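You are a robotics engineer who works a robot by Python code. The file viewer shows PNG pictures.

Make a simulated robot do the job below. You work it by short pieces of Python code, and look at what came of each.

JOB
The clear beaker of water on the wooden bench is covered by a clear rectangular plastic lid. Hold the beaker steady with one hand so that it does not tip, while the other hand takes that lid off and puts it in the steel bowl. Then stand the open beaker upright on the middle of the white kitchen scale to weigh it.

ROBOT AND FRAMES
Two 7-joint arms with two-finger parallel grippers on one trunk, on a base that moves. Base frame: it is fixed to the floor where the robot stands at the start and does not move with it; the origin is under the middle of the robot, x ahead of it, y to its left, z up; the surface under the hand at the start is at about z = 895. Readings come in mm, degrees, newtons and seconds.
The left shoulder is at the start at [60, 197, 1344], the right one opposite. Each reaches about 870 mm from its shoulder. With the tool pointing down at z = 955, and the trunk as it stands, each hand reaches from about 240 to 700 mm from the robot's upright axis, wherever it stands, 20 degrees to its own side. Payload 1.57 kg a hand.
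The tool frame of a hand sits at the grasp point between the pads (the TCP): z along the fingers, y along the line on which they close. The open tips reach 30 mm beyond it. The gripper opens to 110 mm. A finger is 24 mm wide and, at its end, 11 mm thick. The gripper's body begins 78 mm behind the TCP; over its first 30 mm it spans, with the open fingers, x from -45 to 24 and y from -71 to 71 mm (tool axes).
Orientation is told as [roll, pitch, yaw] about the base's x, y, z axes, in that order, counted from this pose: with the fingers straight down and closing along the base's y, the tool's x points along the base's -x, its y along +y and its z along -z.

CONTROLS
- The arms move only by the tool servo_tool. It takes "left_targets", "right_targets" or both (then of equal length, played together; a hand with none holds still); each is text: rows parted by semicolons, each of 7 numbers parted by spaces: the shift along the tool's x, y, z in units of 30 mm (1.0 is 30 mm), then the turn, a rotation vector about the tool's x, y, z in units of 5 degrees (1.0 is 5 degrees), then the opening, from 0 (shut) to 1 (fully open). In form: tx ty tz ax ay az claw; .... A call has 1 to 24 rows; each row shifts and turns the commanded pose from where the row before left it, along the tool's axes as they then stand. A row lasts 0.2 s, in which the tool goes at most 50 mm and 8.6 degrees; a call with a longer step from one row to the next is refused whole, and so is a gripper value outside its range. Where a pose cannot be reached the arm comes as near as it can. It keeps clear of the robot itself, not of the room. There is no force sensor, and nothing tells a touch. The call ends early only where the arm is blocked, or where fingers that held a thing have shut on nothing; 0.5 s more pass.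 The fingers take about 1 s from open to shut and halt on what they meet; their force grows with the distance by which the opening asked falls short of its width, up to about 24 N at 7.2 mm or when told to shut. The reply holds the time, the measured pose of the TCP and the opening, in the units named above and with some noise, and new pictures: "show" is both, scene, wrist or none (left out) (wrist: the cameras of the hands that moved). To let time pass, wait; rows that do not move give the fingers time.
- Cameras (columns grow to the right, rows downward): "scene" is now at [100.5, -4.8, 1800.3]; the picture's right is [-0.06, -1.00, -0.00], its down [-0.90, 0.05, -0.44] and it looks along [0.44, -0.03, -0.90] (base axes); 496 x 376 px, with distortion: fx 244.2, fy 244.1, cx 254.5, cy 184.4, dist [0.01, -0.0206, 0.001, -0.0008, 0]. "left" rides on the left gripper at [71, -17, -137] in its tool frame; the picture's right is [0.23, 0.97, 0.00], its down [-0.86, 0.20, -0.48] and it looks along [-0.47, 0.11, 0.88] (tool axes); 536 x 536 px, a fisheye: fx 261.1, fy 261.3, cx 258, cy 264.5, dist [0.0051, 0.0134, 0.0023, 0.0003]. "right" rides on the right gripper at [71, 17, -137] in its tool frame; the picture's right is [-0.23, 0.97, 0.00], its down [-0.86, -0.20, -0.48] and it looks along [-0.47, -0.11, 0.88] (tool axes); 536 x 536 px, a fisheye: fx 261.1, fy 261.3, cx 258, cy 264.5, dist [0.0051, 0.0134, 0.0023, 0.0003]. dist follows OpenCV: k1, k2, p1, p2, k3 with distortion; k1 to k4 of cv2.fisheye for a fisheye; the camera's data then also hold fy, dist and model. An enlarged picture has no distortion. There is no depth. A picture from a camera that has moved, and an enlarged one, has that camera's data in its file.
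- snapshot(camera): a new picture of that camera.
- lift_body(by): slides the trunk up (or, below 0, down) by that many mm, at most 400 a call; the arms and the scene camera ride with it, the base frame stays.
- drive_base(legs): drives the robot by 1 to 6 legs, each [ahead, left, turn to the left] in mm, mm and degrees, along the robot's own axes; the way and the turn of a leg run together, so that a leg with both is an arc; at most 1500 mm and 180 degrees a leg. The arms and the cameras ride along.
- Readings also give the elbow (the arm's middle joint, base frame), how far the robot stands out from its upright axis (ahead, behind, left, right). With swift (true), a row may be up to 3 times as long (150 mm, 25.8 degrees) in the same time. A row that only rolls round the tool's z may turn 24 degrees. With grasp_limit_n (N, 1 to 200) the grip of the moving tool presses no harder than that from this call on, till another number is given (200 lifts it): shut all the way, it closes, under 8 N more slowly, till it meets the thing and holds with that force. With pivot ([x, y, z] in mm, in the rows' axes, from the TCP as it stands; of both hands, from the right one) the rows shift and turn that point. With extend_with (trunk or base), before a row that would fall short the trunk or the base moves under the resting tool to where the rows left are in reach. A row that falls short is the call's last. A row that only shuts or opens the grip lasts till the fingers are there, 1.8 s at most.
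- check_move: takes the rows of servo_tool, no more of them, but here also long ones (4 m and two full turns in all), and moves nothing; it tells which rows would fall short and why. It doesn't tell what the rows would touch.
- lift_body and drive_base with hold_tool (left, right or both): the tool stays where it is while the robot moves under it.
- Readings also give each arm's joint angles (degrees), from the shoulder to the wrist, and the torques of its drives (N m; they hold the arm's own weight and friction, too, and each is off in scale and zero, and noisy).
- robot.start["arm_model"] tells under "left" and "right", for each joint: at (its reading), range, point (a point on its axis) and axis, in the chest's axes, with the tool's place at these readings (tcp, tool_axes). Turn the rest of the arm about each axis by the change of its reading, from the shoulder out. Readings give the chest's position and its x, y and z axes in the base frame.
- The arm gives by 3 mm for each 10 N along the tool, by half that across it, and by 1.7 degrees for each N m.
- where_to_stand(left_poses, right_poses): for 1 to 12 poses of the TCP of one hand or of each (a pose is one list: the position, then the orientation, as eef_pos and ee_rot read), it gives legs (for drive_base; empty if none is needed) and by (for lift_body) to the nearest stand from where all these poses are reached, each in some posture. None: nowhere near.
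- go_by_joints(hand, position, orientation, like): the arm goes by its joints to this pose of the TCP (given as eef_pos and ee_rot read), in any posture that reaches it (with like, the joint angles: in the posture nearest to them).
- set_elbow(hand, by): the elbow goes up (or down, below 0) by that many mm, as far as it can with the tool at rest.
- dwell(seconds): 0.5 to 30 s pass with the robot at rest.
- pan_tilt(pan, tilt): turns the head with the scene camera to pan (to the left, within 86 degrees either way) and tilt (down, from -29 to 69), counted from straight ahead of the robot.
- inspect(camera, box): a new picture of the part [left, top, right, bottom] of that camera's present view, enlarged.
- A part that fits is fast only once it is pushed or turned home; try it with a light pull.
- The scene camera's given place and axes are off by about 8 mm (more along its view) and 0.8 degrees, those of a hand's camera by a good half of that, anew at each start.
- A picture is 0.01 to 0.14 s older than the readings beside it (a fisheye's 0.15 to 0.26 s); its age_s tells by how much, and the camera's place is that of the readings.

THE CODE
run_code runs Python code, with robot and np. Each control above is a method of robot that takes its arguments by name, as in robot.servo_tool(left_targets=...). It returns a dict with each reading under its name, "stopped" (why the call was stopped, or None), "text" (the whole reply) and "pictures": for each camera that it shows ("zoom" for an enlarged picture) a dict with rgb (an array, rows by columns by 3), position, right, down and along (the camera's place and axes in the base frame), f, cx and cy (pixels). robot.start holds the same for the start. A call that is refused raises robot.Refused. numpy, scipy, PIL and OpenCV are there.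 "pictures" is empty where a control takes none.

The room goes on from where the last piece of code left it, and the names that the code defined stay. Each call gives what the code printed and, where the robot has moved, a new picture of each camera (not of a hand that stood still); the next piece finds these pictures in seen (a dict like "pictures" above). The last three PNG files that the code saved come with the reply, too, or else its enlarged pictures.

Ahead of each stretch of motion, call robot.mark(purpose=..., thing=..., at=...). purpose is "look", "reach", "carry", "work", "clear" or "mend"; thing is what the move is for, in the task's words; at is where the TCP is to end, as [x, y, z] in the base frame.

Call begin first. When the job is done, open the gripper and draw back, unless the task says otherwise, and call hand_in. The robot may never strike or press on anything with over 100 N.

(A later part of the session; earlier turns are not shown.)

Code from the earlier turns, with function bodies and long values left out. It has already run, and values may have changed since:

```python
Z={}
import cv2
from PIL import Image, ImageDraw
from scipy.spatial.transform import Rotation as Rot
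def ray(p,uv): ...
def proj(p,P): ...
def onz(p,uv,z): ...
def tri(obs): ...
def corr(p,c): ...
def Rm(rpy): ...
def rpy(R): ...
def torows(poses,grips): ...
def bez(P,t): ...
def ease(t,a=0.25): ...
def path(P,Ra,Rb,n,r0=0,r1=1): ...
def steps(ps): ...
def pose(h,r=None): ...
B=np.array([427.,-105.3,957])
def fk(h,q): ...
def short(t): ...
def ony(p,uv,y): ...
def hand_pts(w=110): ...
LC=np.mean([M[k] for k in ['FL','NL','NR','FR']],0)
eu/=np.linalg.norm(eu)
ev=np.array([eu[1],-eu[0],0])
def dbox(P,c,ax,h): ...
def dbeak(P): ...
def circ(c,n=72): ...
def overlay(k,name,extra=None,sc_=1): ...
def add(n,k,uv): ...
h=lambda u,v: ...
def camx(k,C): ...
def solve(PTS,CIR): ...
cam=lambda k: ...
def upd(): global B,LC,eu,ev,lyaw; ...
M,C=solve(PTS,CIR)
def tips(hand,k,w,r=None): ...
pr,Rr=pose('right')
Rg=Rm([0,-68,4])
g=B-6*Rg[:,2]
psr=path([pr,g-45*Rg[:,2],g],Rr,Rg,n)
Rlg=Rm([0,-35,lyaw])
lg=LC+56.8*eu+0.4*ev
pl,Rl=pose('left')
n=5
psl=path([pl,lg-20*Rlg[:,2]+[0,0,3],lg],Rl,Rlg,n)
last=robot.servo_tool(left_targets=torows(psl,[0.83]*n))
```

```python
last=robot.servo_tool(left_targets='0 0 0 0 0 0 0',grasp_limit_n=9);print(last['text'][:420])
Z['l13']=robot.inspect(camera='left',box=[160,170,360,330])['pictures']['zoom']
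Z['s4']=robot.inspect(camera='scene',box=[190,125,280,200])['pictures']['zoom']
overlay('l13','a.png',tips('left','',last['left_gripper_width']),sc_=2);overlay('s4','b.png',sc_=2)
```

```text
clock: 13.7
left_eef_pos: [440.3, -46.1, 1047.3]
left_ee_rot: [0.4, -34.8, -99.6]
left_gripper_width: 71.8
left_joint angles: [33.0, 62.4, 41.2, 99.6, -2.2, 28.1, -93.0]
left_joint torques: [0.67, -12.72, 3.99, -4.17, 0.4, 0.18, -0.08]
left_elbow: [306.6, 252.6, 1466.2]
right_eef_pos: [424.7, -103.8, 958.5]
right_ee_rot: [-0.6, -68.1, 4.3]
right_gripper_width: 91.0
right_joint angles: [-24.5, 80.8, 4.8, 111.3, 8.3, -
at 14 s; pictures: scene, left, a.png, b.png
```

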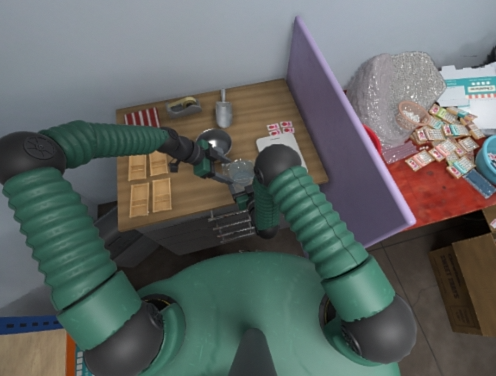

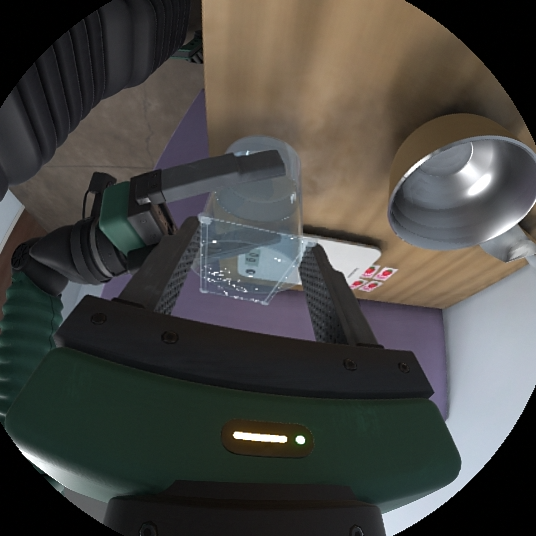

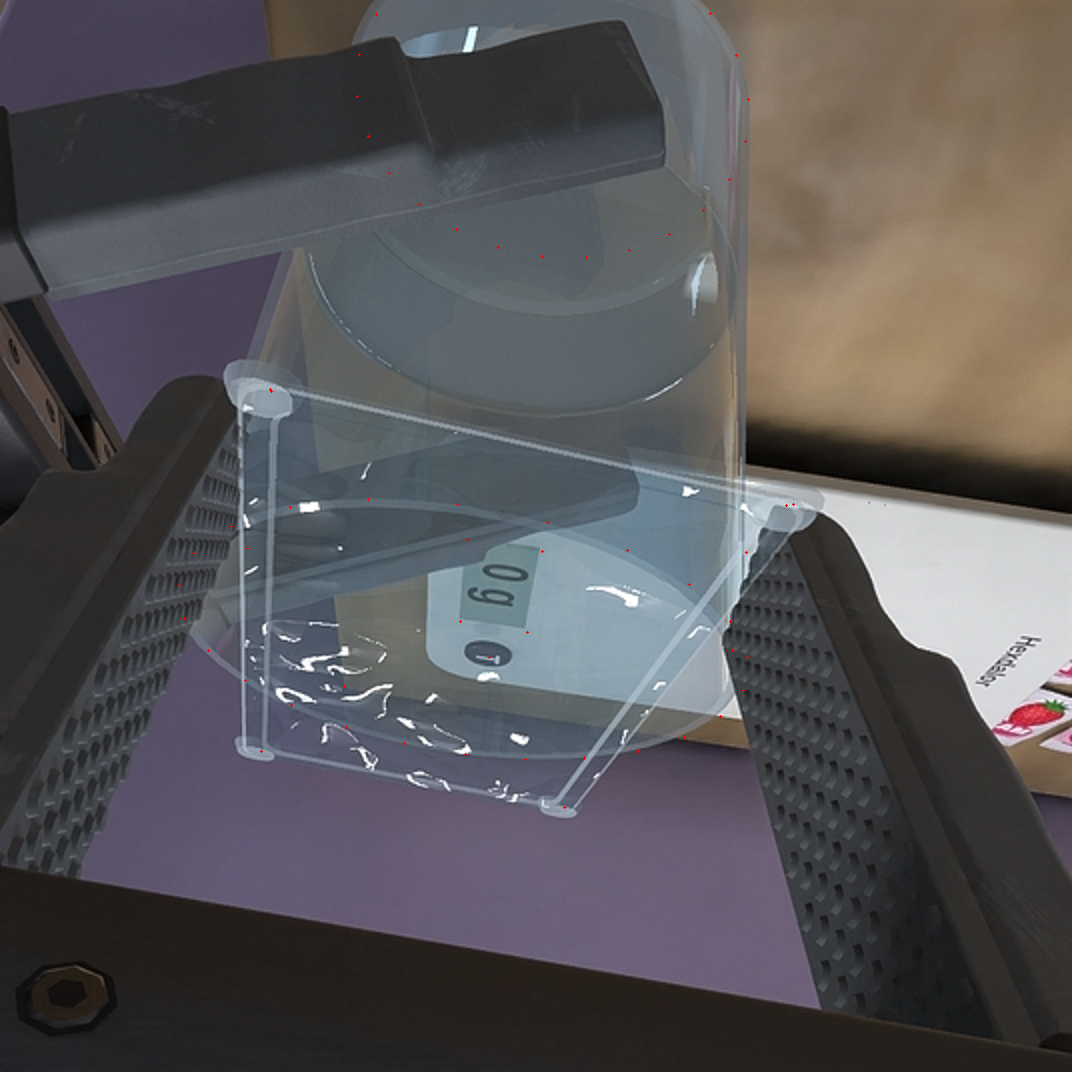

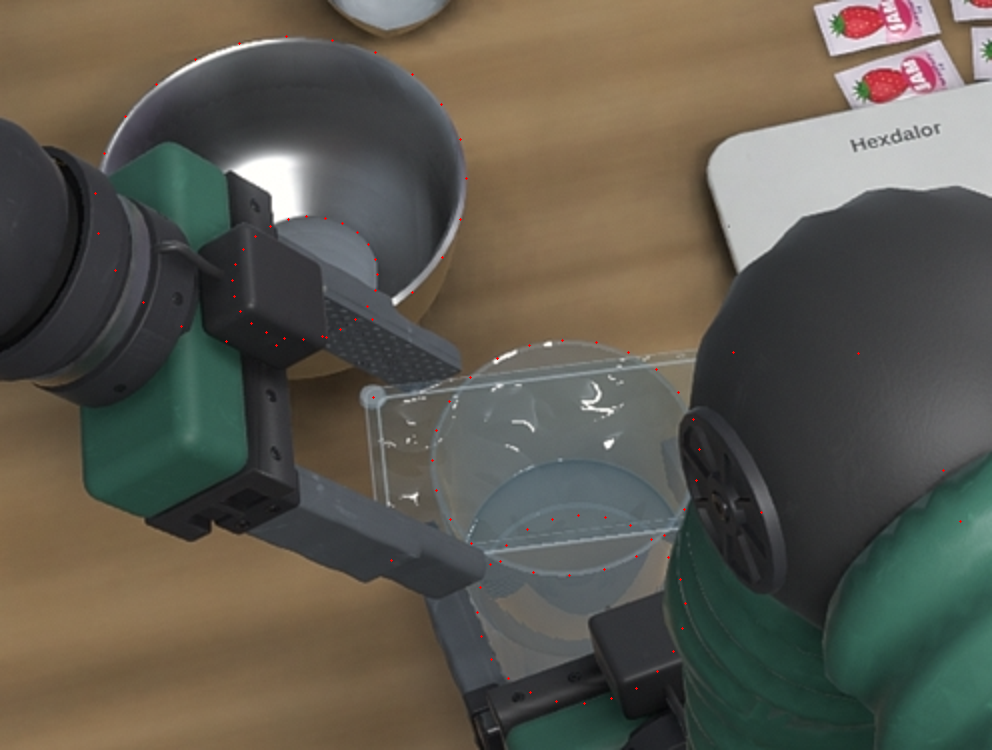

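```python
bc=M['bowl']
for uv in [(845,495),(830,445),(815,410),(790,380),(750,362),(700,350)]:
    o,d=ray(cam('r7'),h(*uv));tt=(bc[:2]-o[:2])@d[:2]/(d[:2]@d[:2]);P=o+tt*d;print(np.linalg.norm(P[:2]-bc[:2]),P[2])
pl,Rl=pose('left')
lid_t={n:Rl.T@(M[n]-pl) for n in ['FL','NL','NR','FR']};print(lid_t)
```

```text
69.67401188478443 953.5341047795009
67.90204234917778 937.2427859827555
65.36063660508843 925.4841149310962
59.63525267669672 914.3033367402877
48.763004352481566 905.2587483149173
34.323647922460864 897.0465562235921
{'FL': array([17.86, 31.87, 15.  ]), 'NL': array([ 17.5 , -33.94,  14.81]), 'NR': array([-89.69, -33.99,  89.23]), 'FR': array([-89.34,  31.93,  89.64])}
at 14 s; pictures: none, as the robot has not moved
```

```python
byaw=-80
Rb=Rm([0,5,byaw]);da=-np.array([np.cos(np.radians(byaw)),np.sin(np.radians(byaw)),0])
tipc=np.array([bc[0],bc[1],971.5])+63*da;pb=tipc-30*Rb[:,2]
up=pl+[2,2,24]
print(pb,robot.check_move(left_targets=torows([(pl,Rl),(up,Rl),(pb+[0,0,45]+15*da,Rm([0,-5,byaw])),(pb,Rb),(pb+[0,0,70]+40*da,Rb)],[0]*4))['text'])
robot.mark(purpose='carry',thing='clear rectangular plastic lid',at=[float(v) for v in pb])
psl=path([pl,pl+[0,0,14],up],Rl,Rl,4)
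last=robot.servo_tool(left_targets=torows(psl,[0]*4));print(last['text'][:420])
Z['l14']=robot.inspect(camera='left',box=[160,170,360,330])['pictures']['zoom']
def lidnow():
    p,R=pose('left');return np.array([p+R@v for v in lid_t.values()])
overlay('l14','a.png',lidnow(),sc_=2)
```

```text
[ 602.56   23.48 1001.39] every row is in reach
clock: 15.0
left_eef_pos: [442.9, -44.2, 1071.3]
left_ee_rot: [0.1, -35.1, -99.5]
left_gripper_width: 71.8
left_joint angles: [34.0, 59.7, 42.5, 99.8, -1.5, 30.8, -92.1]
left_joint torques: [0.28, -13.23, 3.97, -4.34, 0.4, 0.06, -0.05]
left_elbow: [298.8, 256.4, 1477.6]
right_eef_pos: [424.7, -103.8, 958.5]
right_ee_rot: [-0.7, -68.3, 4.4]
right_gripper_width: 91.0
right_joint angles: [-24.5, 80.8, 4.7, 111.3, 8.3, -
at 15 s; pictures: scene, left, a.png
```

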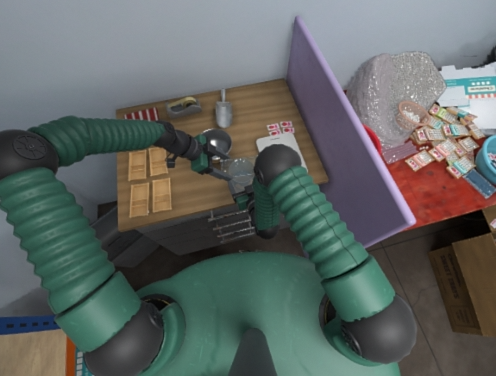

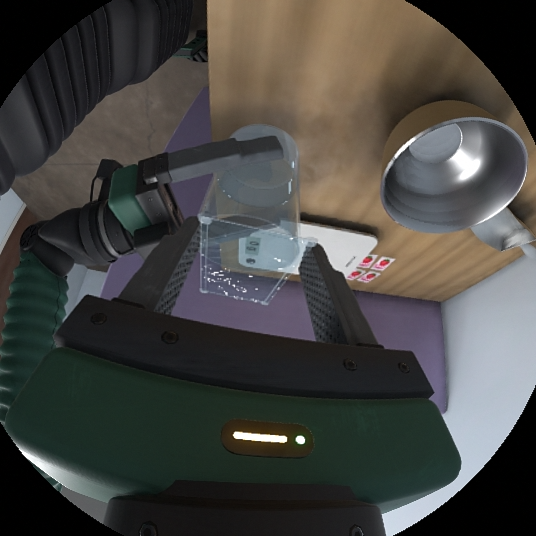

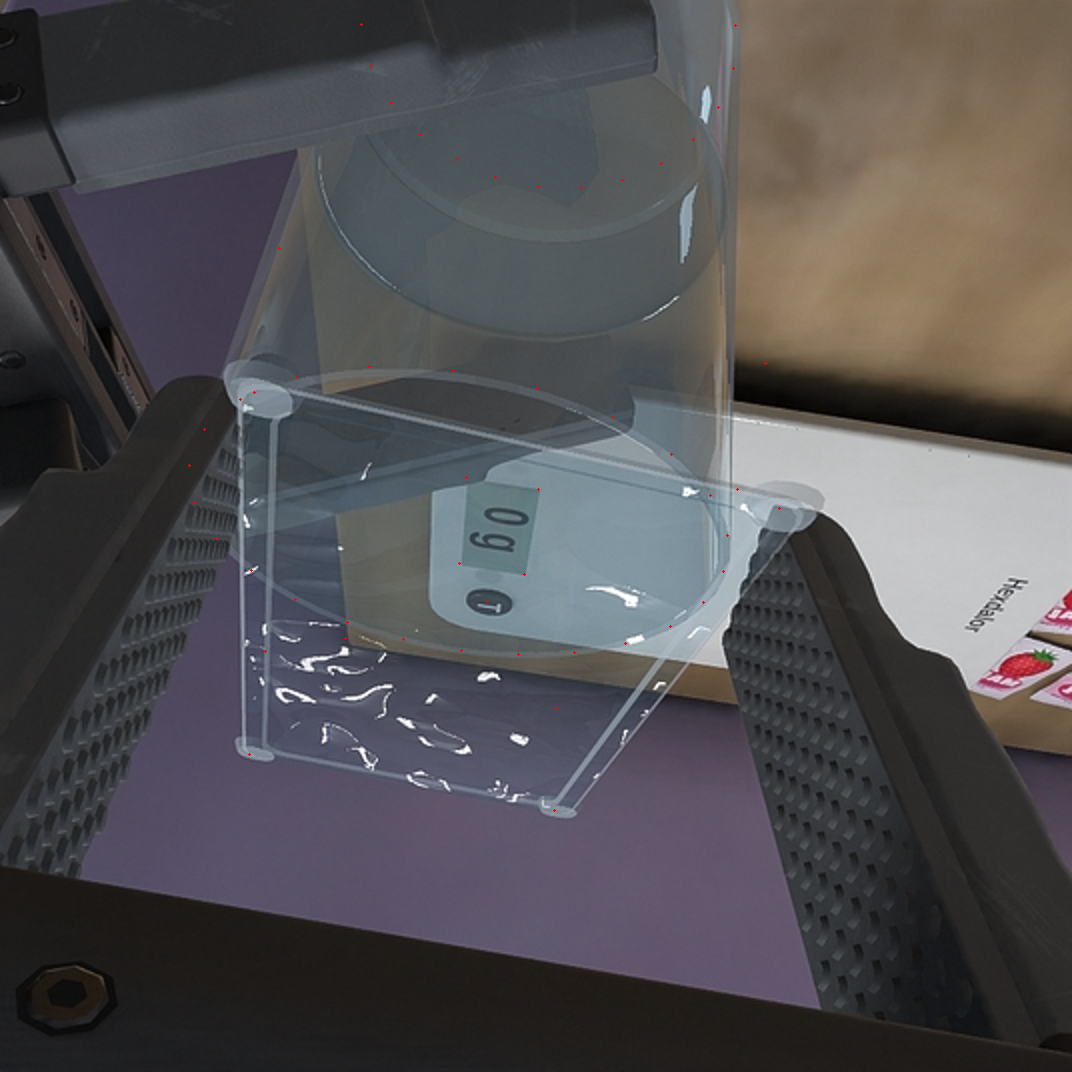

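```python
prof=np.array([(0,898),(31,899),(46.5,905),(58.5,914),(64.5,925),(67,937),(69,953),(71.5,967),(74.5,968.5)])
pf=np.concatenate([np.linspace(a,b,20) for a,b in zip(prof[:-1],prof[1:])])
def dbowl(P):
    q=np.stack([np.linalg.norm(P[:,:2]-bc[:2],axis=1),P[:,2]],1);return np.linalg.norm(q[:,None]-pf[None],axis=2).min()
cs=np.array(list(lid_t.values()));cs[:,1]+=0.7;cc=cs.mean(0)
ut=(cs[0]-cs[3]);ut/=np.linalg.norm(ut);vt=np.array([0,1.,0])
LP=np.array([cc+a*ut+b*vt for a in np.linspace(-67,67,40) for b in (-35,0,35)]+[c+5*(np.cos(a)*ut+np.sin(a)*vt) for c in cs for a in np.linspace(0,6.28,12)])
pl,Rl=pose('left');n=13
pab=pb+[0,0,14]+2*da
psl=path([pl,pl+[60,35,5],pab+[0,0,65]+6*da,pab],Rl,Rb,n,0.1,1)
for p,R in psl+[(pb,Rb)]:
    P=LP@R.T+p;H=hand_pts(72)@R.T+p;print(p,rpy(R),'lid-beaker %.0f lid-bowl %.1f hand-bowl %.1f'%(dbeak(P),dbowl(P),dbowl(H)))
print(steps(psl),robot.check_move(left_targets=torows(psl+[(pb,Rb)],[0]*(n+1)))['text'])
```

```text
[ 442.9  -44.2 1071.3] [  0.1 -35.1 -99.5] lid-beaker 23 lid-bowl 99.0 hand-bowl 88.7
[ 445.67  -42.59 1071.53] [  0.1 -35.1 -99.5] lid-beaker 23 lid-bowl 97.5 hand-bowl 87.1
[ 454.05  -37.87 1072.17] [  0.02 -34.72 -99.28] lid-beaker 24 lid-bowl 93.6 hand-bowl 82.8
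[ 468.17  -30.26 1073.07] [ -0.34 -32.86 -98.2 ] lid-beaker 21 lid-bowl 88.3 hand-bowl 76.9
[ 486.57  -20.87 1073.74] [ -0.88 -29.44 -96.32] lid-beaker 14 lid-bowl 82.9 hand-bowl 72.9
[ 505.36  -11.76 1073.67] [ -1.37 -24.91 -93.99] lid-beaker 4 lid-bowl 71.9 hand-bowl 72.1
[ 524.28   -3.   1072.53] [ -1.65 -20.33 -91.75] lid-beaker 3 lid-bowl 56.5 hand-bowl 71.7
[ 543.23    5.35 1069.88] [ -1.74 -15.74 -89.59] lid-beaker 25 lid-bowl 37.7 hand-bowl 70.5
[ 561.94   13.15 1064.95] [ -1.66 -11.15 -87.49] lid-beaker 49 lid-bowl 25.4 hand-bowl 65.6
[ 579.68   19.99 1056.43] [ -1.4   -6.56 -85.4 ] lid-beaker 73 lid-bowl 8.5 hand-bowl 55.9
[ 594.11   24.74 1042.61] [ -0.98  -1.99 -83.3 ] lid-beaker 93 lid-bowl 9.1 hand-bowl 43.2
[ 600.6    26.03 1028.09] [ -0.48   1.9  -81.48] lid-beaker 105 lid-bowl 17.5 hand-bowl 29.4
[ 602.08   25.71 1018.59] [ -0.13   4.23 -80.37] lid-beaker 109 lid-bowl 14.2 hand-bowl 19.6
[ 602.22   25.45 1015.39] [  0.   5. -80.] lid-beaker 110 lid-bowl 11.4 hand-bowl 16.4
[ 602.56   23.48 1001.39] [  0.   5. -80.] lid-beaker 110 lid-bowl 0.1 hand-bowl 3.6
(np.float64(20.879304234835438), np.float64(5.06008195922048)) every row is in reach
at 15 s; pictures: scene
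```

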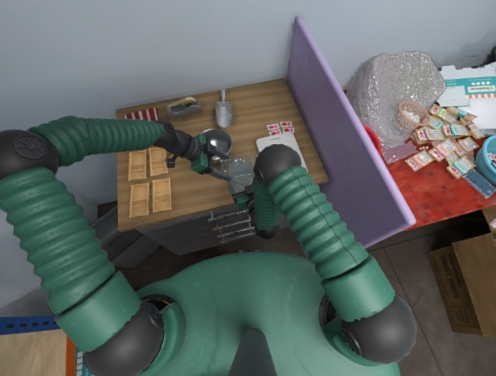

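```python
n=14
psl=path([pl,pl+[70,45,18],pab+[8,0,78]+12*da,pab],Rl,Rb,n,0.25,1)
mn=[]
for p,R in psl:
    P=LP@R.T+p;mn.append((dbeak(P),dbowl(P)))
mn=np.array(mn);print(mn.T)
ck=robot.check_move(left_targets=torows(psl+[(pb,Rb)],[0]*(n+1)))['text'];print(steps(psl),ck)
if mn.min()>11 and ck.startswith('every'):
    last=robot.servo_tool(left_targets=torows(psl,[0]*n));print(last['text'])
    Z['l15']=robot.inspect(camera='left',box=[160,150,360,350])['pictures']['zoom']
    Z['r9']=robot.inspect(camera='right',box=[230,150,400,320])['pictures']['zoom']
    overlay('l15','a.png',lidnow(),sc_=2);overlay('r9','b.png',lidnow(),sc_=2)
```

```text
[[ 23.07  23.69  25.46  28.14  30.95  29.01  21.73  16.34  35.56  59.85  81.97  97.71 105.77 109.14 110.05]
 [ 98.96  98.03  95.55  92.47  90.37  89.79  83.36  68.53  51.44  37.58  14.99  13.3   18.24  14.29  11.39]]
(np.float64(20.64760429355449), np.float64(5.638377040274247)) every row is in reach
clock: 18.8
left_eef_pos: [601.1, 24.9, 1015.6]
left_ee_rot: [0.0, 5.1, -80.0]
left_gripper_width: 71.8
left_joint angles: [0.5, 80.6, 11.4, 35.5, -17.3, 67.3, -56.7]
left_joint torques: [0.4, -17.94, 0.63, -8.0, 0.05, 0.13, -0.03]
left_elbow: [325.6, 104.1, 1360.7]
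right_eef_pos: [424.5, -103.8, 958.5]
right_ee_rot: [-0.6, -68.2, 4.4]
right_gripper_width: 91.0
right_joint angles: [-24.5, 80.7, 4.8, 111.4, 8.4, -81.0, -3.4]
right_joint torques: [0.01, -13.99, -0.2, -0.93, 0.09, -0.57, -0.12]
right_elbow: [230.3, -139.7, 1356.9]
left joints allow a turn about the tool's z of: [120.0, -240.0]
trunk travel left (down, up): [-839.0, 151.0]
robot x, y, heading: [-82.1, 10.7, -14.7]
stands out: [725.0, 332.0, 306.0, 306.0]
chest position: [-80.0, 10.4, 1344.1]
chest axes: [[0.9679, -0.2513, -0.0027], [0.2513, 0.9679, -0.0008], [0.0028, 0.0001, 1.0]]
head pan, tilt: [-3.4, 64.0]
at 19 s; pictures: scene, left, a.png, b.png
```

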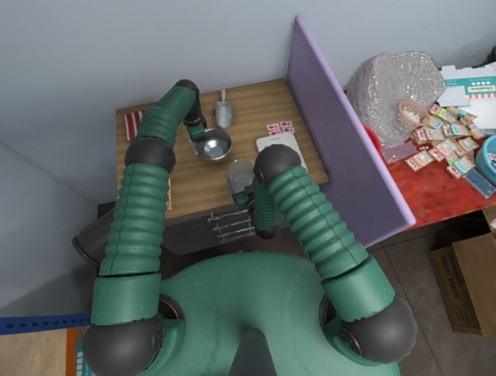

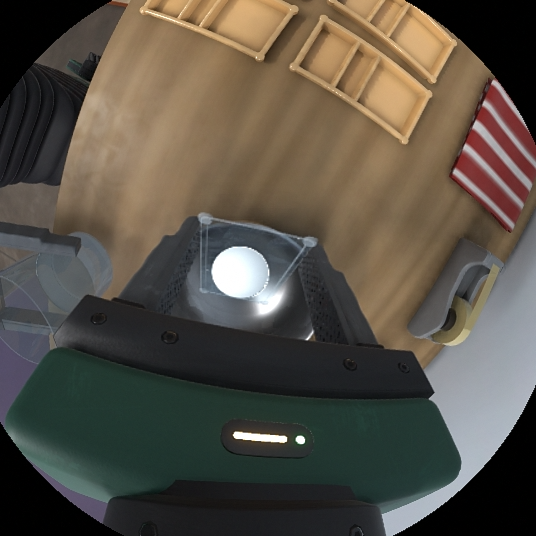

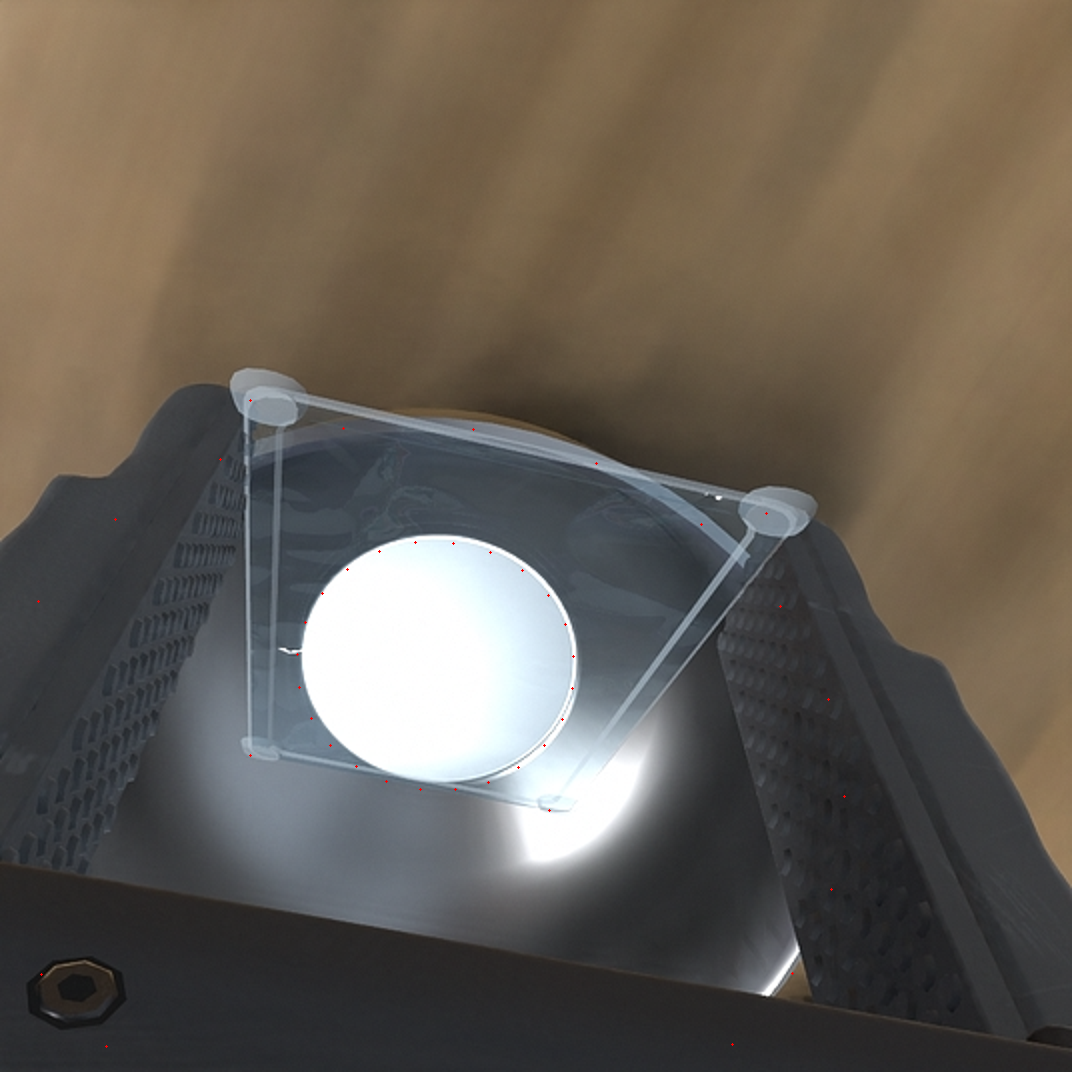

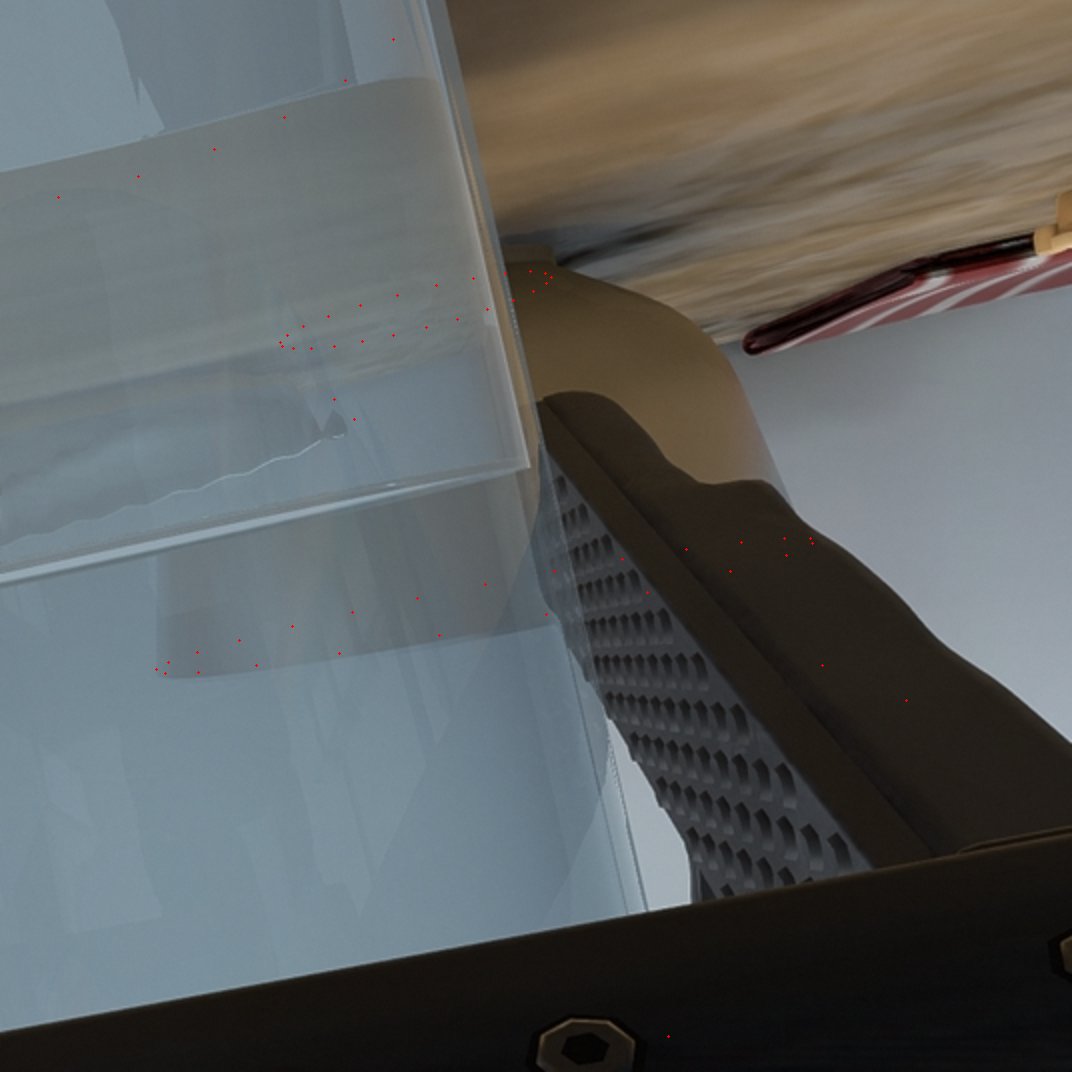

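```python
pl,Rl=pose('left')
pb2=pb+1.5*da+[0,0,0.2]
psl=path([pl,pb2],Rl,Rb,3)
last=robot.servo_tool(left_targets=torows(psl,[0]*3));print(last['text'][:130])
robot.mark(purpose='clear',thing='clear rectangular plastic lid',at=[float(v) for v in pb2])
last=robot.servo_tool(left_targets='0 0 0 0 0 0 0.85');print(last['text'][:130])
Z['l16']=robot.inspect(camera='left',box=[160,150,360,350])['pictures']['zoom']
Z['s5']=robot.inspect(camera='scene',box=[180,118,250,170])['pictures']['zoom']
overlay('l16','a.png',lidnow(),sc_=2);overlay('s5','b.png',lidnow(),sc_=2)
```

```text
clock: 19.7
left_eef_pos: [604.9, 25.4, 1004.5]
left_ee_rot: [-0.1, 5.0, -80.0]
left_gripper_width: 71.4
left_joint angles: [0.2, 
clock: 20.2
left_eef_pos: [604.1, 24.6, 1001.7]
left_ee_rot: [-0.2, 4.9, -80.0]
left_gripper_width: 93.7
left_joint angles: [0.2,
at 20 s; pictures: scene, left, a.png, b.png
```

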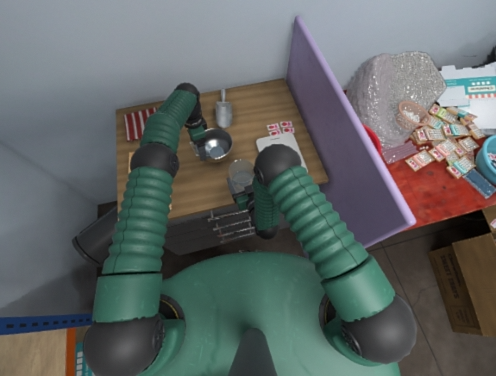

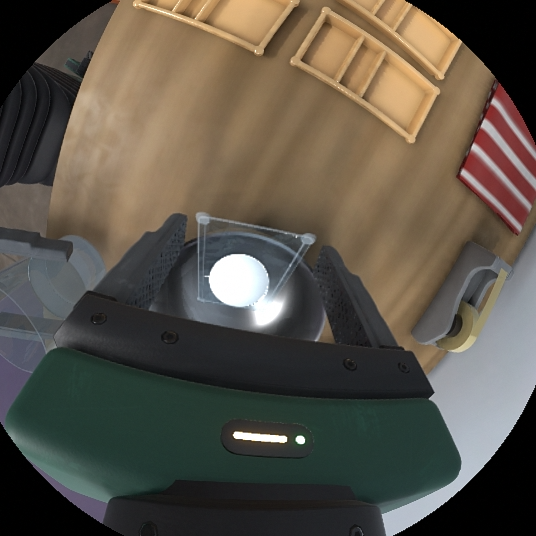

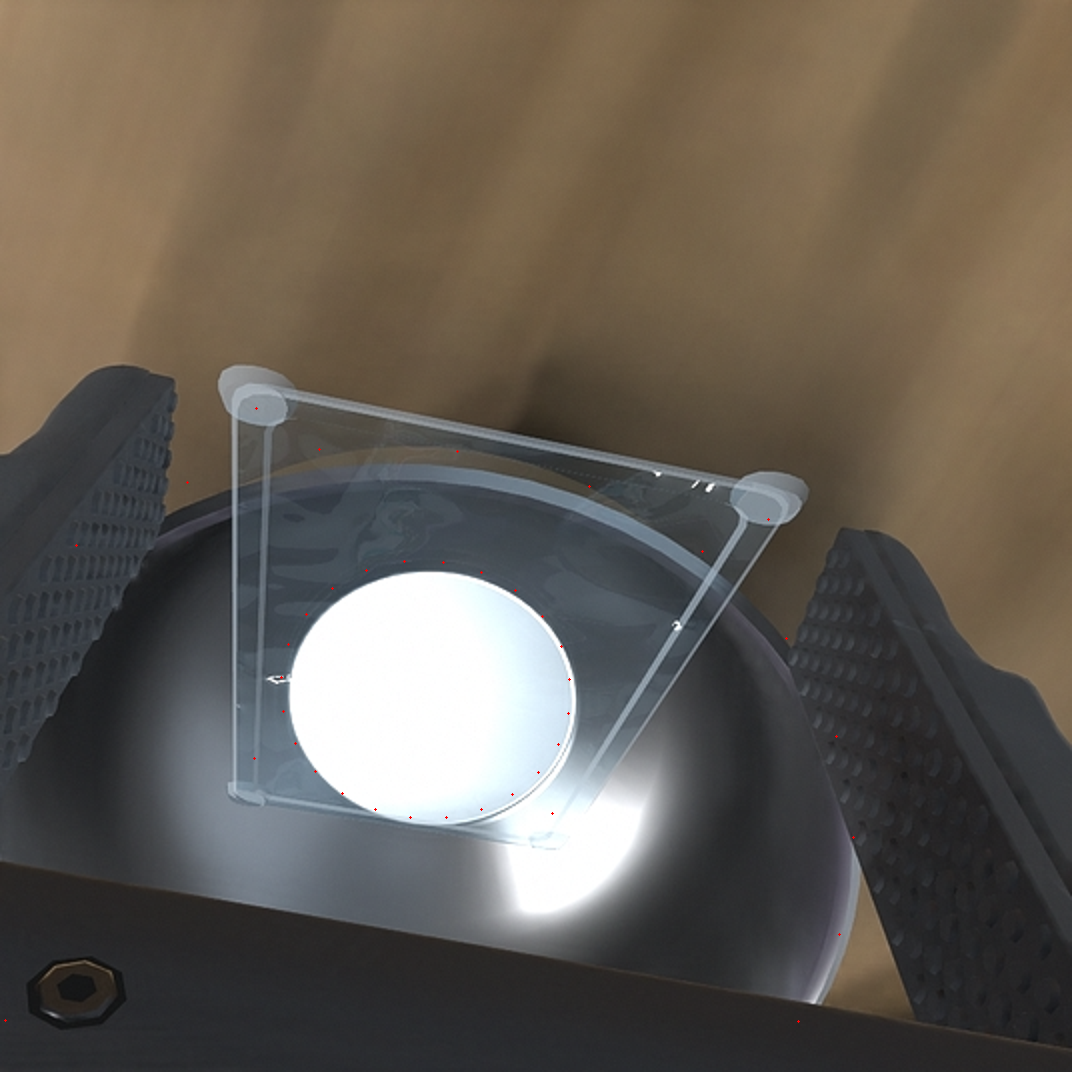

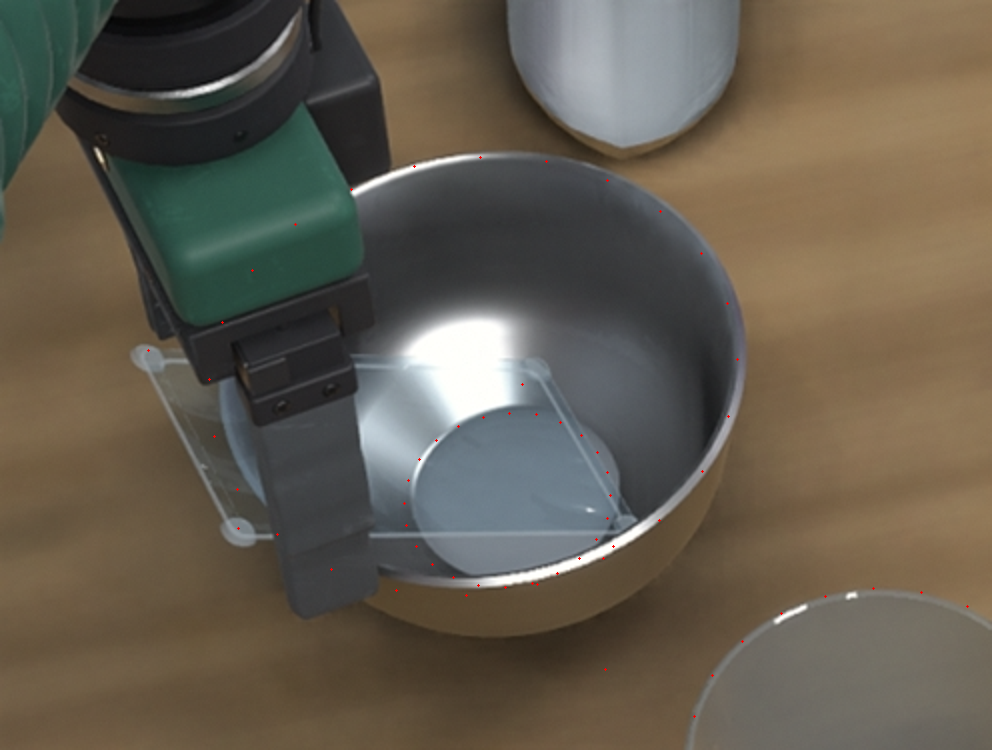

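```python
zs=M['spot'][2]
E={k:np.array([onz(cam('r6'),uv,zs) for uv in v]) for k,v in dict(near=[(130,98),(350,60)],left=[(426,130),(449,370)],far=[(220,468),(400,441)],right=[(82,190),(147,415)]).items()}
for k in E: print(k,E[k].ravel())
ax=E['left'][1]-E['left'][0]+E['right'][1]-E['right'][0];ax/=np.linalg.norm(ax);ay=np.array([-ax[1],ax[0],0])
a0,a1=[(E[k]@ax).mean() for k in('near','far')];b0,b1=[(E[k]@ay).mean() for k in('right','left')]
SC=ax*(a0+a1)/2+ay*(b0+b1)/2;print(SC,a1-a0,b1-b0,zs)
for k,uv in [('r9',h(550,245))]:
    o,d=ray(cam(k),uv);tt=(bc[:2]-o[:2])@d[:2]/(d[:2]@d[:2]);P=o+tt*d;print('foot',np.linalg.norm(P[:2]-bc[:2]),P[2])
# bench height by matching the wood grain between views
Z['l17']=robot.snapshot(camera='left')['pictures']['left']
from scipy.ndimage import gaussian_filter
def ortho(k,xs,ys,z):
    X,Y=np.meshgrid(xs,ys,indexing='ij');uv=proj(cam(k),np.stack([X.ravel(),Y.ravel(),np.full(X.size,z)],1)).reshape(*X.shape,2).astype(np.float32)
    im=np.log(cv2.remap(Z[k]['rgb'].astype(np.float32).mean(2),uv[...,0],uv[...,1],cv2.INTER_LINEAR)+1)
    return gaussian_filter(im,1.5)-gaussian_filter(im,7)
for a,b,xs,ys in [('l0','l11',np.arange(380,520),np.arange(0,110)),('l0','l17',np.arange(420,640),np.arange(70,130)),('r0','l11',np.arange(370,450),np.arange(55,130))]:
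    zz=np.arange(880,905);sc_=[np.corrcoef(ortho(a,xs,ys,z).ravel(),ortho(b,xs,ys,z).ravel())[0,1] for z in zz];print(a,b,zz[np.argmax(sc_)],max(sc_),min(sc_))
Z['r10']=robot.inspect(camera='right',box=[0,110,230,290])['pictures']['zoom']
overlay('r8','a.png',circ([*B[:2],892,41.8],37),sc_=2);overlay('r10','b.png',sc_=2)
```

```text
near [ 395.61 -337.79  912.29  401.4  -234.83  912.29]
left [ 441.66 -205.95  912.29  578.32 -213.53  912.29]
far [ 616.16 -353.06  912.29  620.17 -247.4   912.29]
right [ 433.85 -374.61  912.29  570.3  -383.46  912.29]
[ 508.26 -294.52    0.  ] 220.09433643663783 169.46535379429204 912.28653525943
foot 31.955966144830395 893.5889074154414
l0 l11 904 0.03495838019996912 0.000343982956177242
l0 l17 890 0.7823033293851734 0.4969155979150994
r0 l11 893 0.12991689806762907 0.021299522233455444
at 20 s; pictures: a.png, b.png
```

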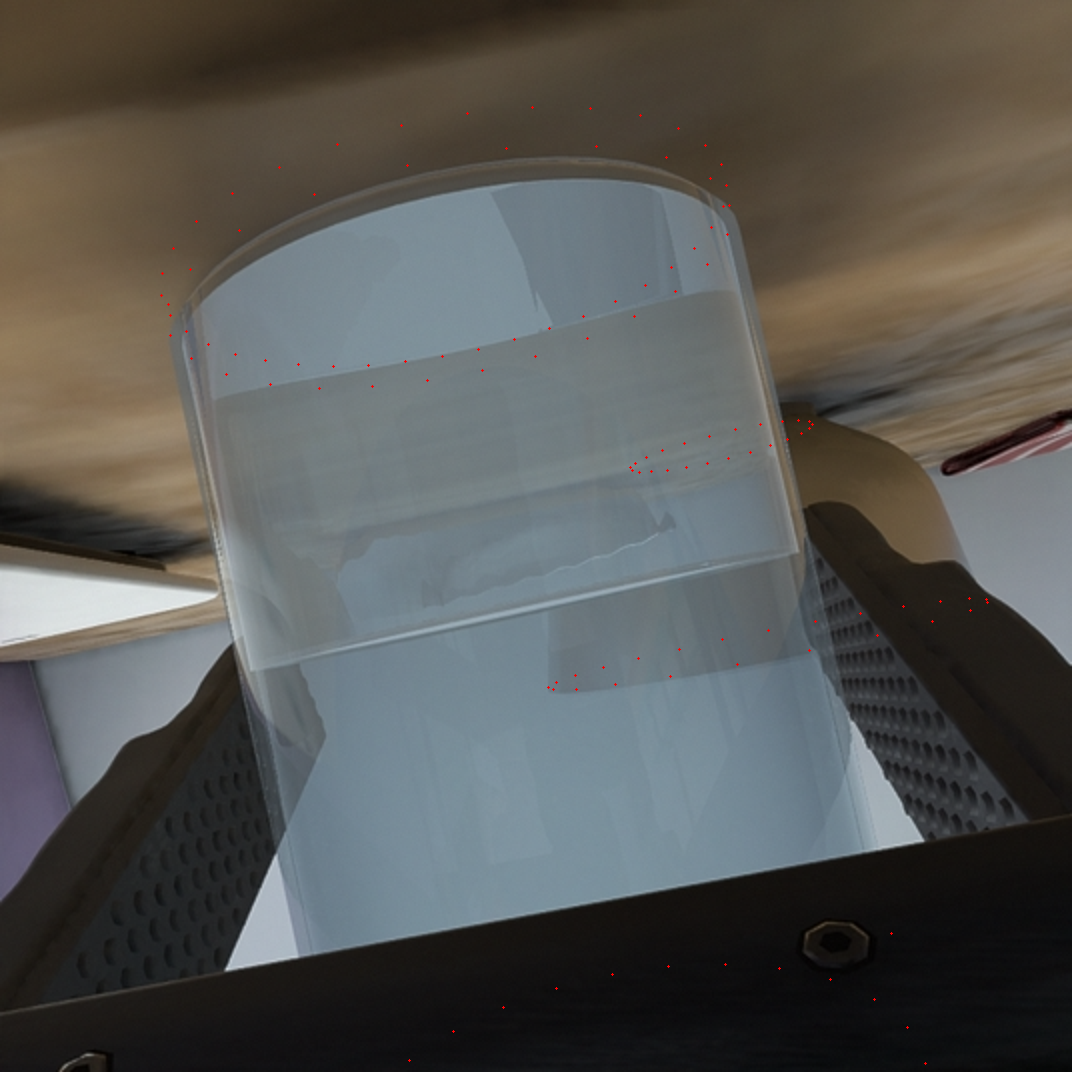

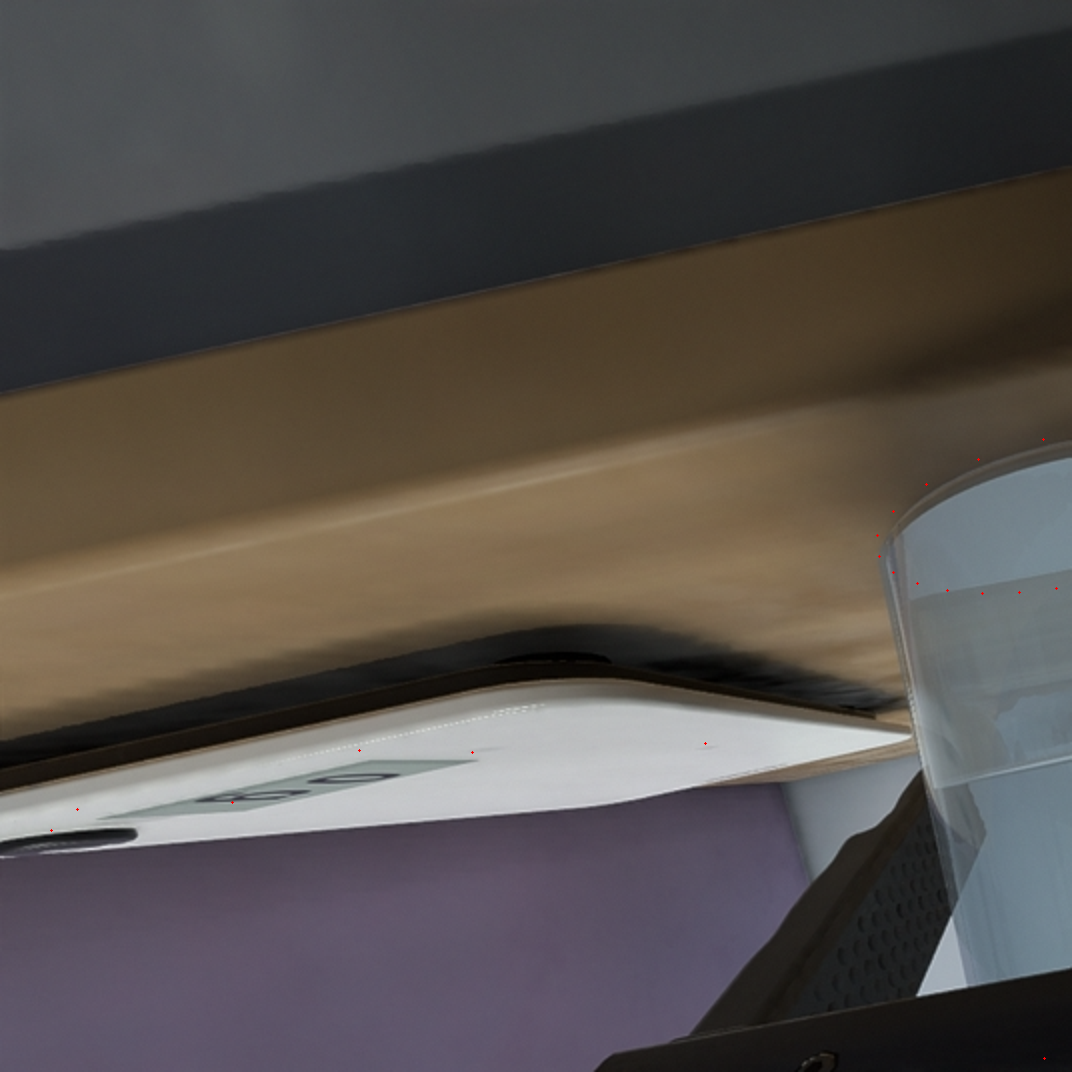

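```python
pr,Rr=pose('right');pl,Rl=pose('left')
pr_g,Rr_g=pr.copy(),Rr.copy()
base_t=Rr.T@(np.array([430.3,-104.5,896.5])-pr);up_t=Rr.T@np.array([0,0,1.])
Rs=Rot.from_euler('z',-8,degrees=True).as_matrix()@Rr
ps_=np.array([510,-294.6,914.5])-Rs@base_t
pab=ps_+[0,0,9];n=17
psr=path([pr,pr+[0,0,62],pab+[-8,20,42],pab],Rr,Rs,n,0.15,0.9)
lend=np.array([560,95,1115.])
psl=path([pl,pl+[0,0,60],lend],Rl,Rm([0,-15,-85]),9);psl+= [psl[-1]]*(n-9)
for p,R in psr: print(p+R@base_t)
rr=torows(psr,[0]*n);rl=torows(psl,[0.85,0.85,0.9,0.95]+[1]*(n-4))
ck=robot.check_move(left_targets=rl,right_targets=rr)['text'];print(steps(psr),steps(psl),ck)
if ck.startswith('every'):
    robot.mark(purpose='carry',thing='open beaker of water',at=[float(v) for v in ps_])
    last=robot.servo_tool(left_targets=rl,right_targets=rr);print(last['text'])
    Z['r11']=robot.inspect(camera='right',box=[135,105,375,345])['pictures']['zoom']
    p,R=pose('right');bb=p+R@base_t;print(bb,R@up_t)
    overlay('r11','a.png',circ([*bb,41.8],37),sc_=2)
```

```text
[ 430.3 -104.5  896.5]
[ 430.33 -104.57  898.67]
[ 430.78 -105.64  905.06]
[ 432.66 -110.06  914.73]
[ 436.85 -119.98  925.37]
[ 443.03 -134.62  934.46]
[ 449.76 -150.61  940.83]
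[ 456.73 -167.18  945.23]
[ 463.82 -184.03  948.11]
[ 470.96 -201.03  949.68]
[ 478.12 -218.09  950.01]
[ 485.26 -235.13  949.07]
[ 492.34 -252.05  946.65]
[ 499.2  -268.51  942.32]
[ 504.6  -281.47  936.5 ]
[ 507.99 -289.68  930.3 ]
[ 509.59 -293.59  925.37]
[ 510.  -294.6  923.5]
(np.float64(18.434696956656875), np.float64(0.8366013071895436)) (np.float64(21.699761068632018), np.float64(3.038376507585825)) every row is in reach
clock: 24.5
left_eef_pos: [556.7, 94.4, 1113.2]
left_ee_rot: [0.1, -14.6, -85.3]
left_gripper_width: 110.1
left_joint angles: [27.2, 52.8, 25.6, 78.8, -7.4, 49.2, -77.4]
left_joint torques: [0.17, -14.99, 2.25, -7.22, 0.29, -0.07, -0.09]
left_elbow: [286.7, 229.9, 1508.4]
right_eef_pos: [504.1, -293.2, 984.1]
right_ee_rot: [-0.7, -68.1, -3.6]
right_gripper_width: 91.0
right_joint angles: [-7.5, 76.4, -6.2, 101.1, -6.7, -66.4, 6.6]
right_joint torques: [-0.05, -19.43, -1.34, -3.82, 0.28, -2.08, -0.11]
right_elbow: [232.7, -234.2, 1383.4]
left joints allow a turn about the tool's z of: [120.0, -290.0]
right joints allow a turn about the tool's z of: [280.0, -50.0]
trunk travel left (down, up): [-839.0, 151.0]
robot x, y, heading: [-82.1, 10.7, -14.7]
stands out: [688.0, 332.0, 371.0, 306.0]
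chest position: [-78.8, 10.2, 1343.6]
chest axes: [[0.9679, -0.2513, -0.0035], [0.2513, 0.9679, -0.0006], [0.0036, -0.0003, 1.0]]
head pan, tilt: [-3.4, 64.0]
[ 509.63 -294.74  922.09] [0. 0. 1.]
at 25 s; pictures: scene, right, left, a.png
```

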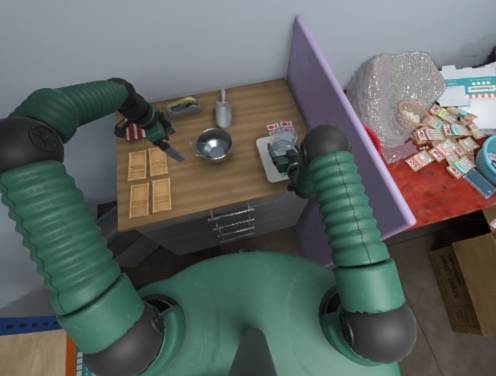

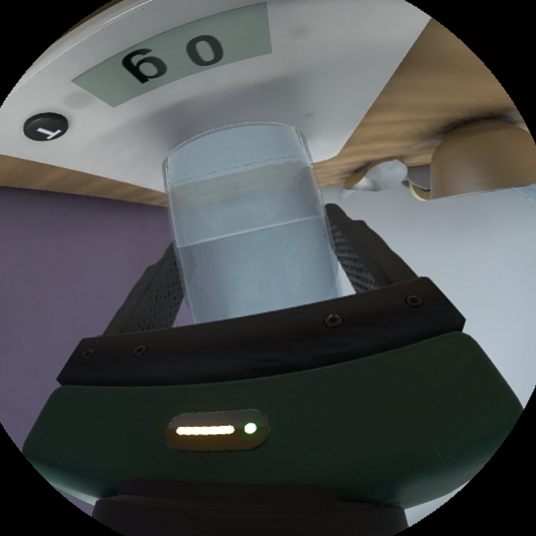

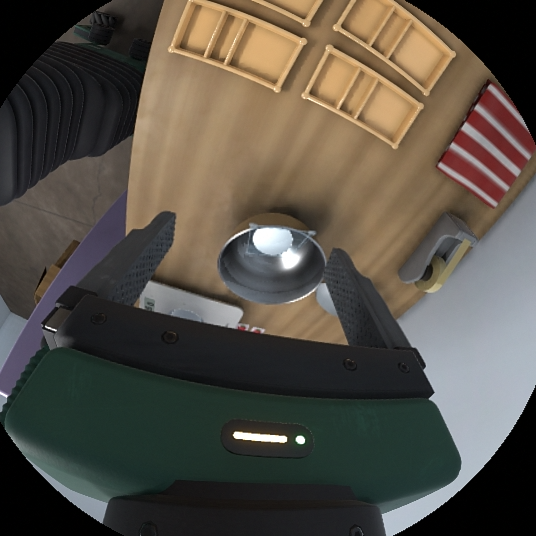

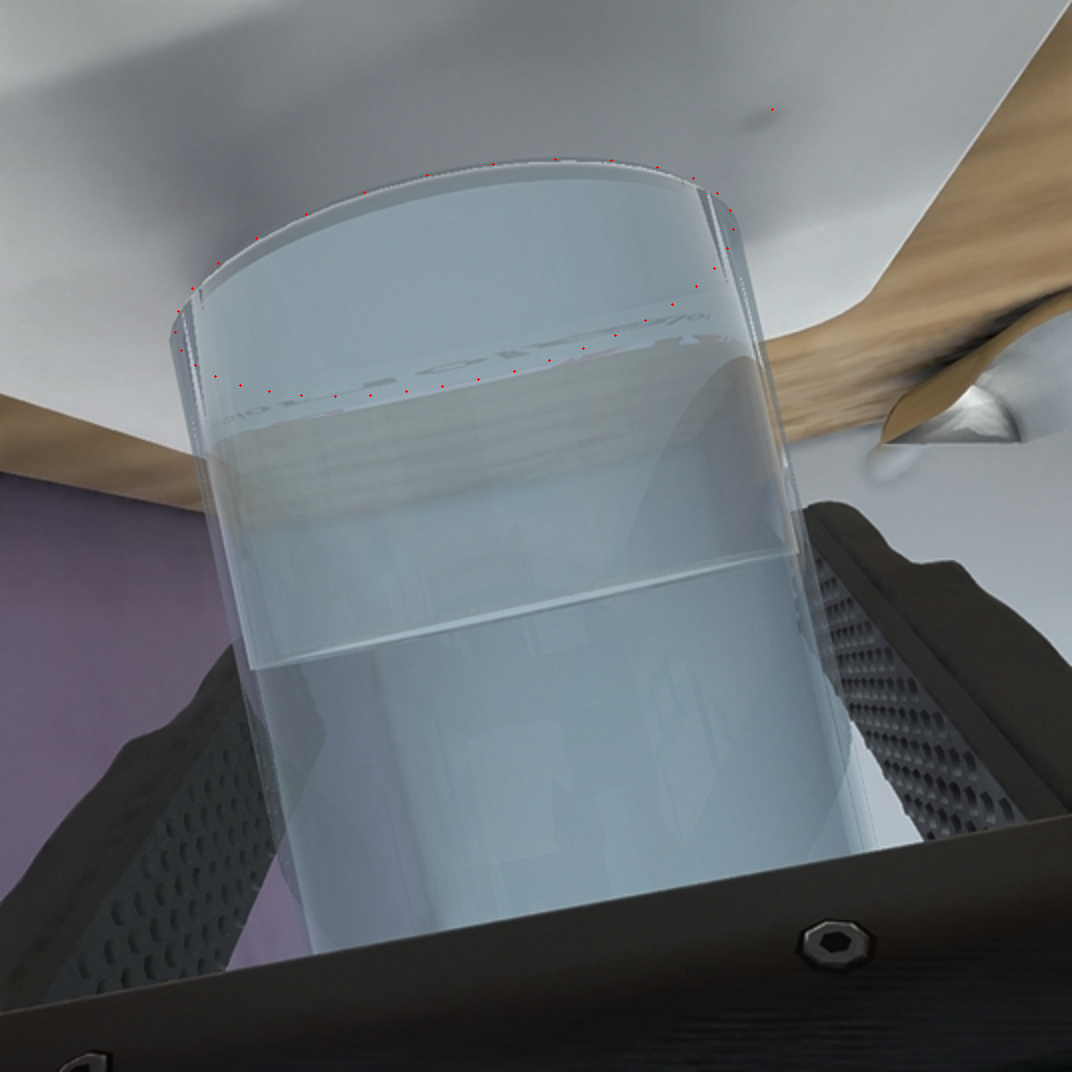

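```python
Z['r12']=seen['right']
for n_,k,uv in [('spot','r11',h(757,122)),('dNL','r12',(267,2)),('dFL','r12',(272,52)),('dFR','r12',(114,107)),('dNR','r12',(71,80))]:
    o,d=ray(cam(k),uv);tt=(M[n_][:2]-o[:2])@d[:2]/(d[:2]@d[:2]);print(n_,o+tt*d)
pr,Rr=pose('right')
psr=path([pr,pr+[0,0,-7.8]],Rr,Rr,4)
last=robot.servo_tool(right_targets=torows(psr,[0]*4));print(last['right_eef_pos'],last['right_ee_rot'],last['right_joint torques'])
```

```text
spot [ 499.69 -248.38  913.13]
dNL [ 413.23 -260.47  914.92]
dFL [ 437.02 -261.72  913.73]
dFR [ 434.01 -320.59  914.06]
dNR [ 409.85 -318.56  915.06]
[505.2, -292.0, 977.7] [-0.7, -68.1, -3.6] [-0.45, -19.12, -1.09, -3.86, 0.42, -1.96, -0.11]
at 26 s; pictures: scene, right
```

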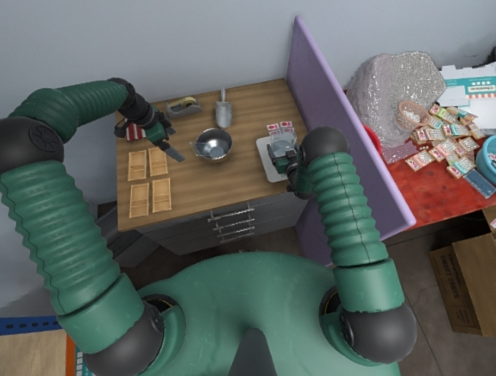

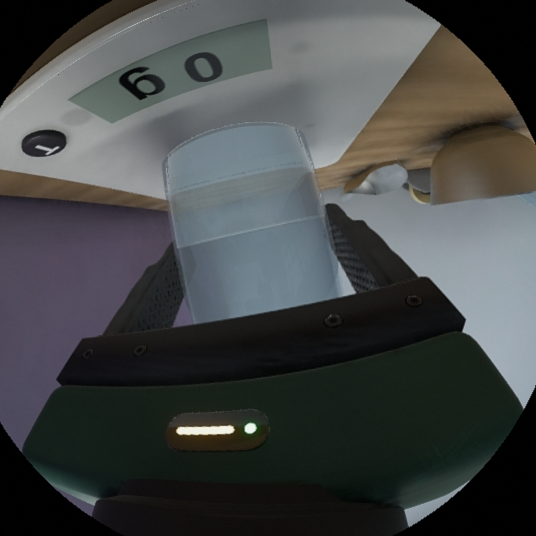

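```python
pr,Rr=pose('right')
psr=path([pr,pr+[0,0,-3.2]],Rr,Rr,2)
last=robot.servo_tool(right_targets=torows(psr,[0]*2));print(last['right_eef_pos'],last['right_ee_rot'],last['right_joint torques'])
```

```text
[504.7, -292.2, 977.1] [-0.6, -68.3, -3.7] [0.32, -14.94, -1.03, -2.23, 0.06, -0.43, -0.07]
at 26 s; pictures: scene
```

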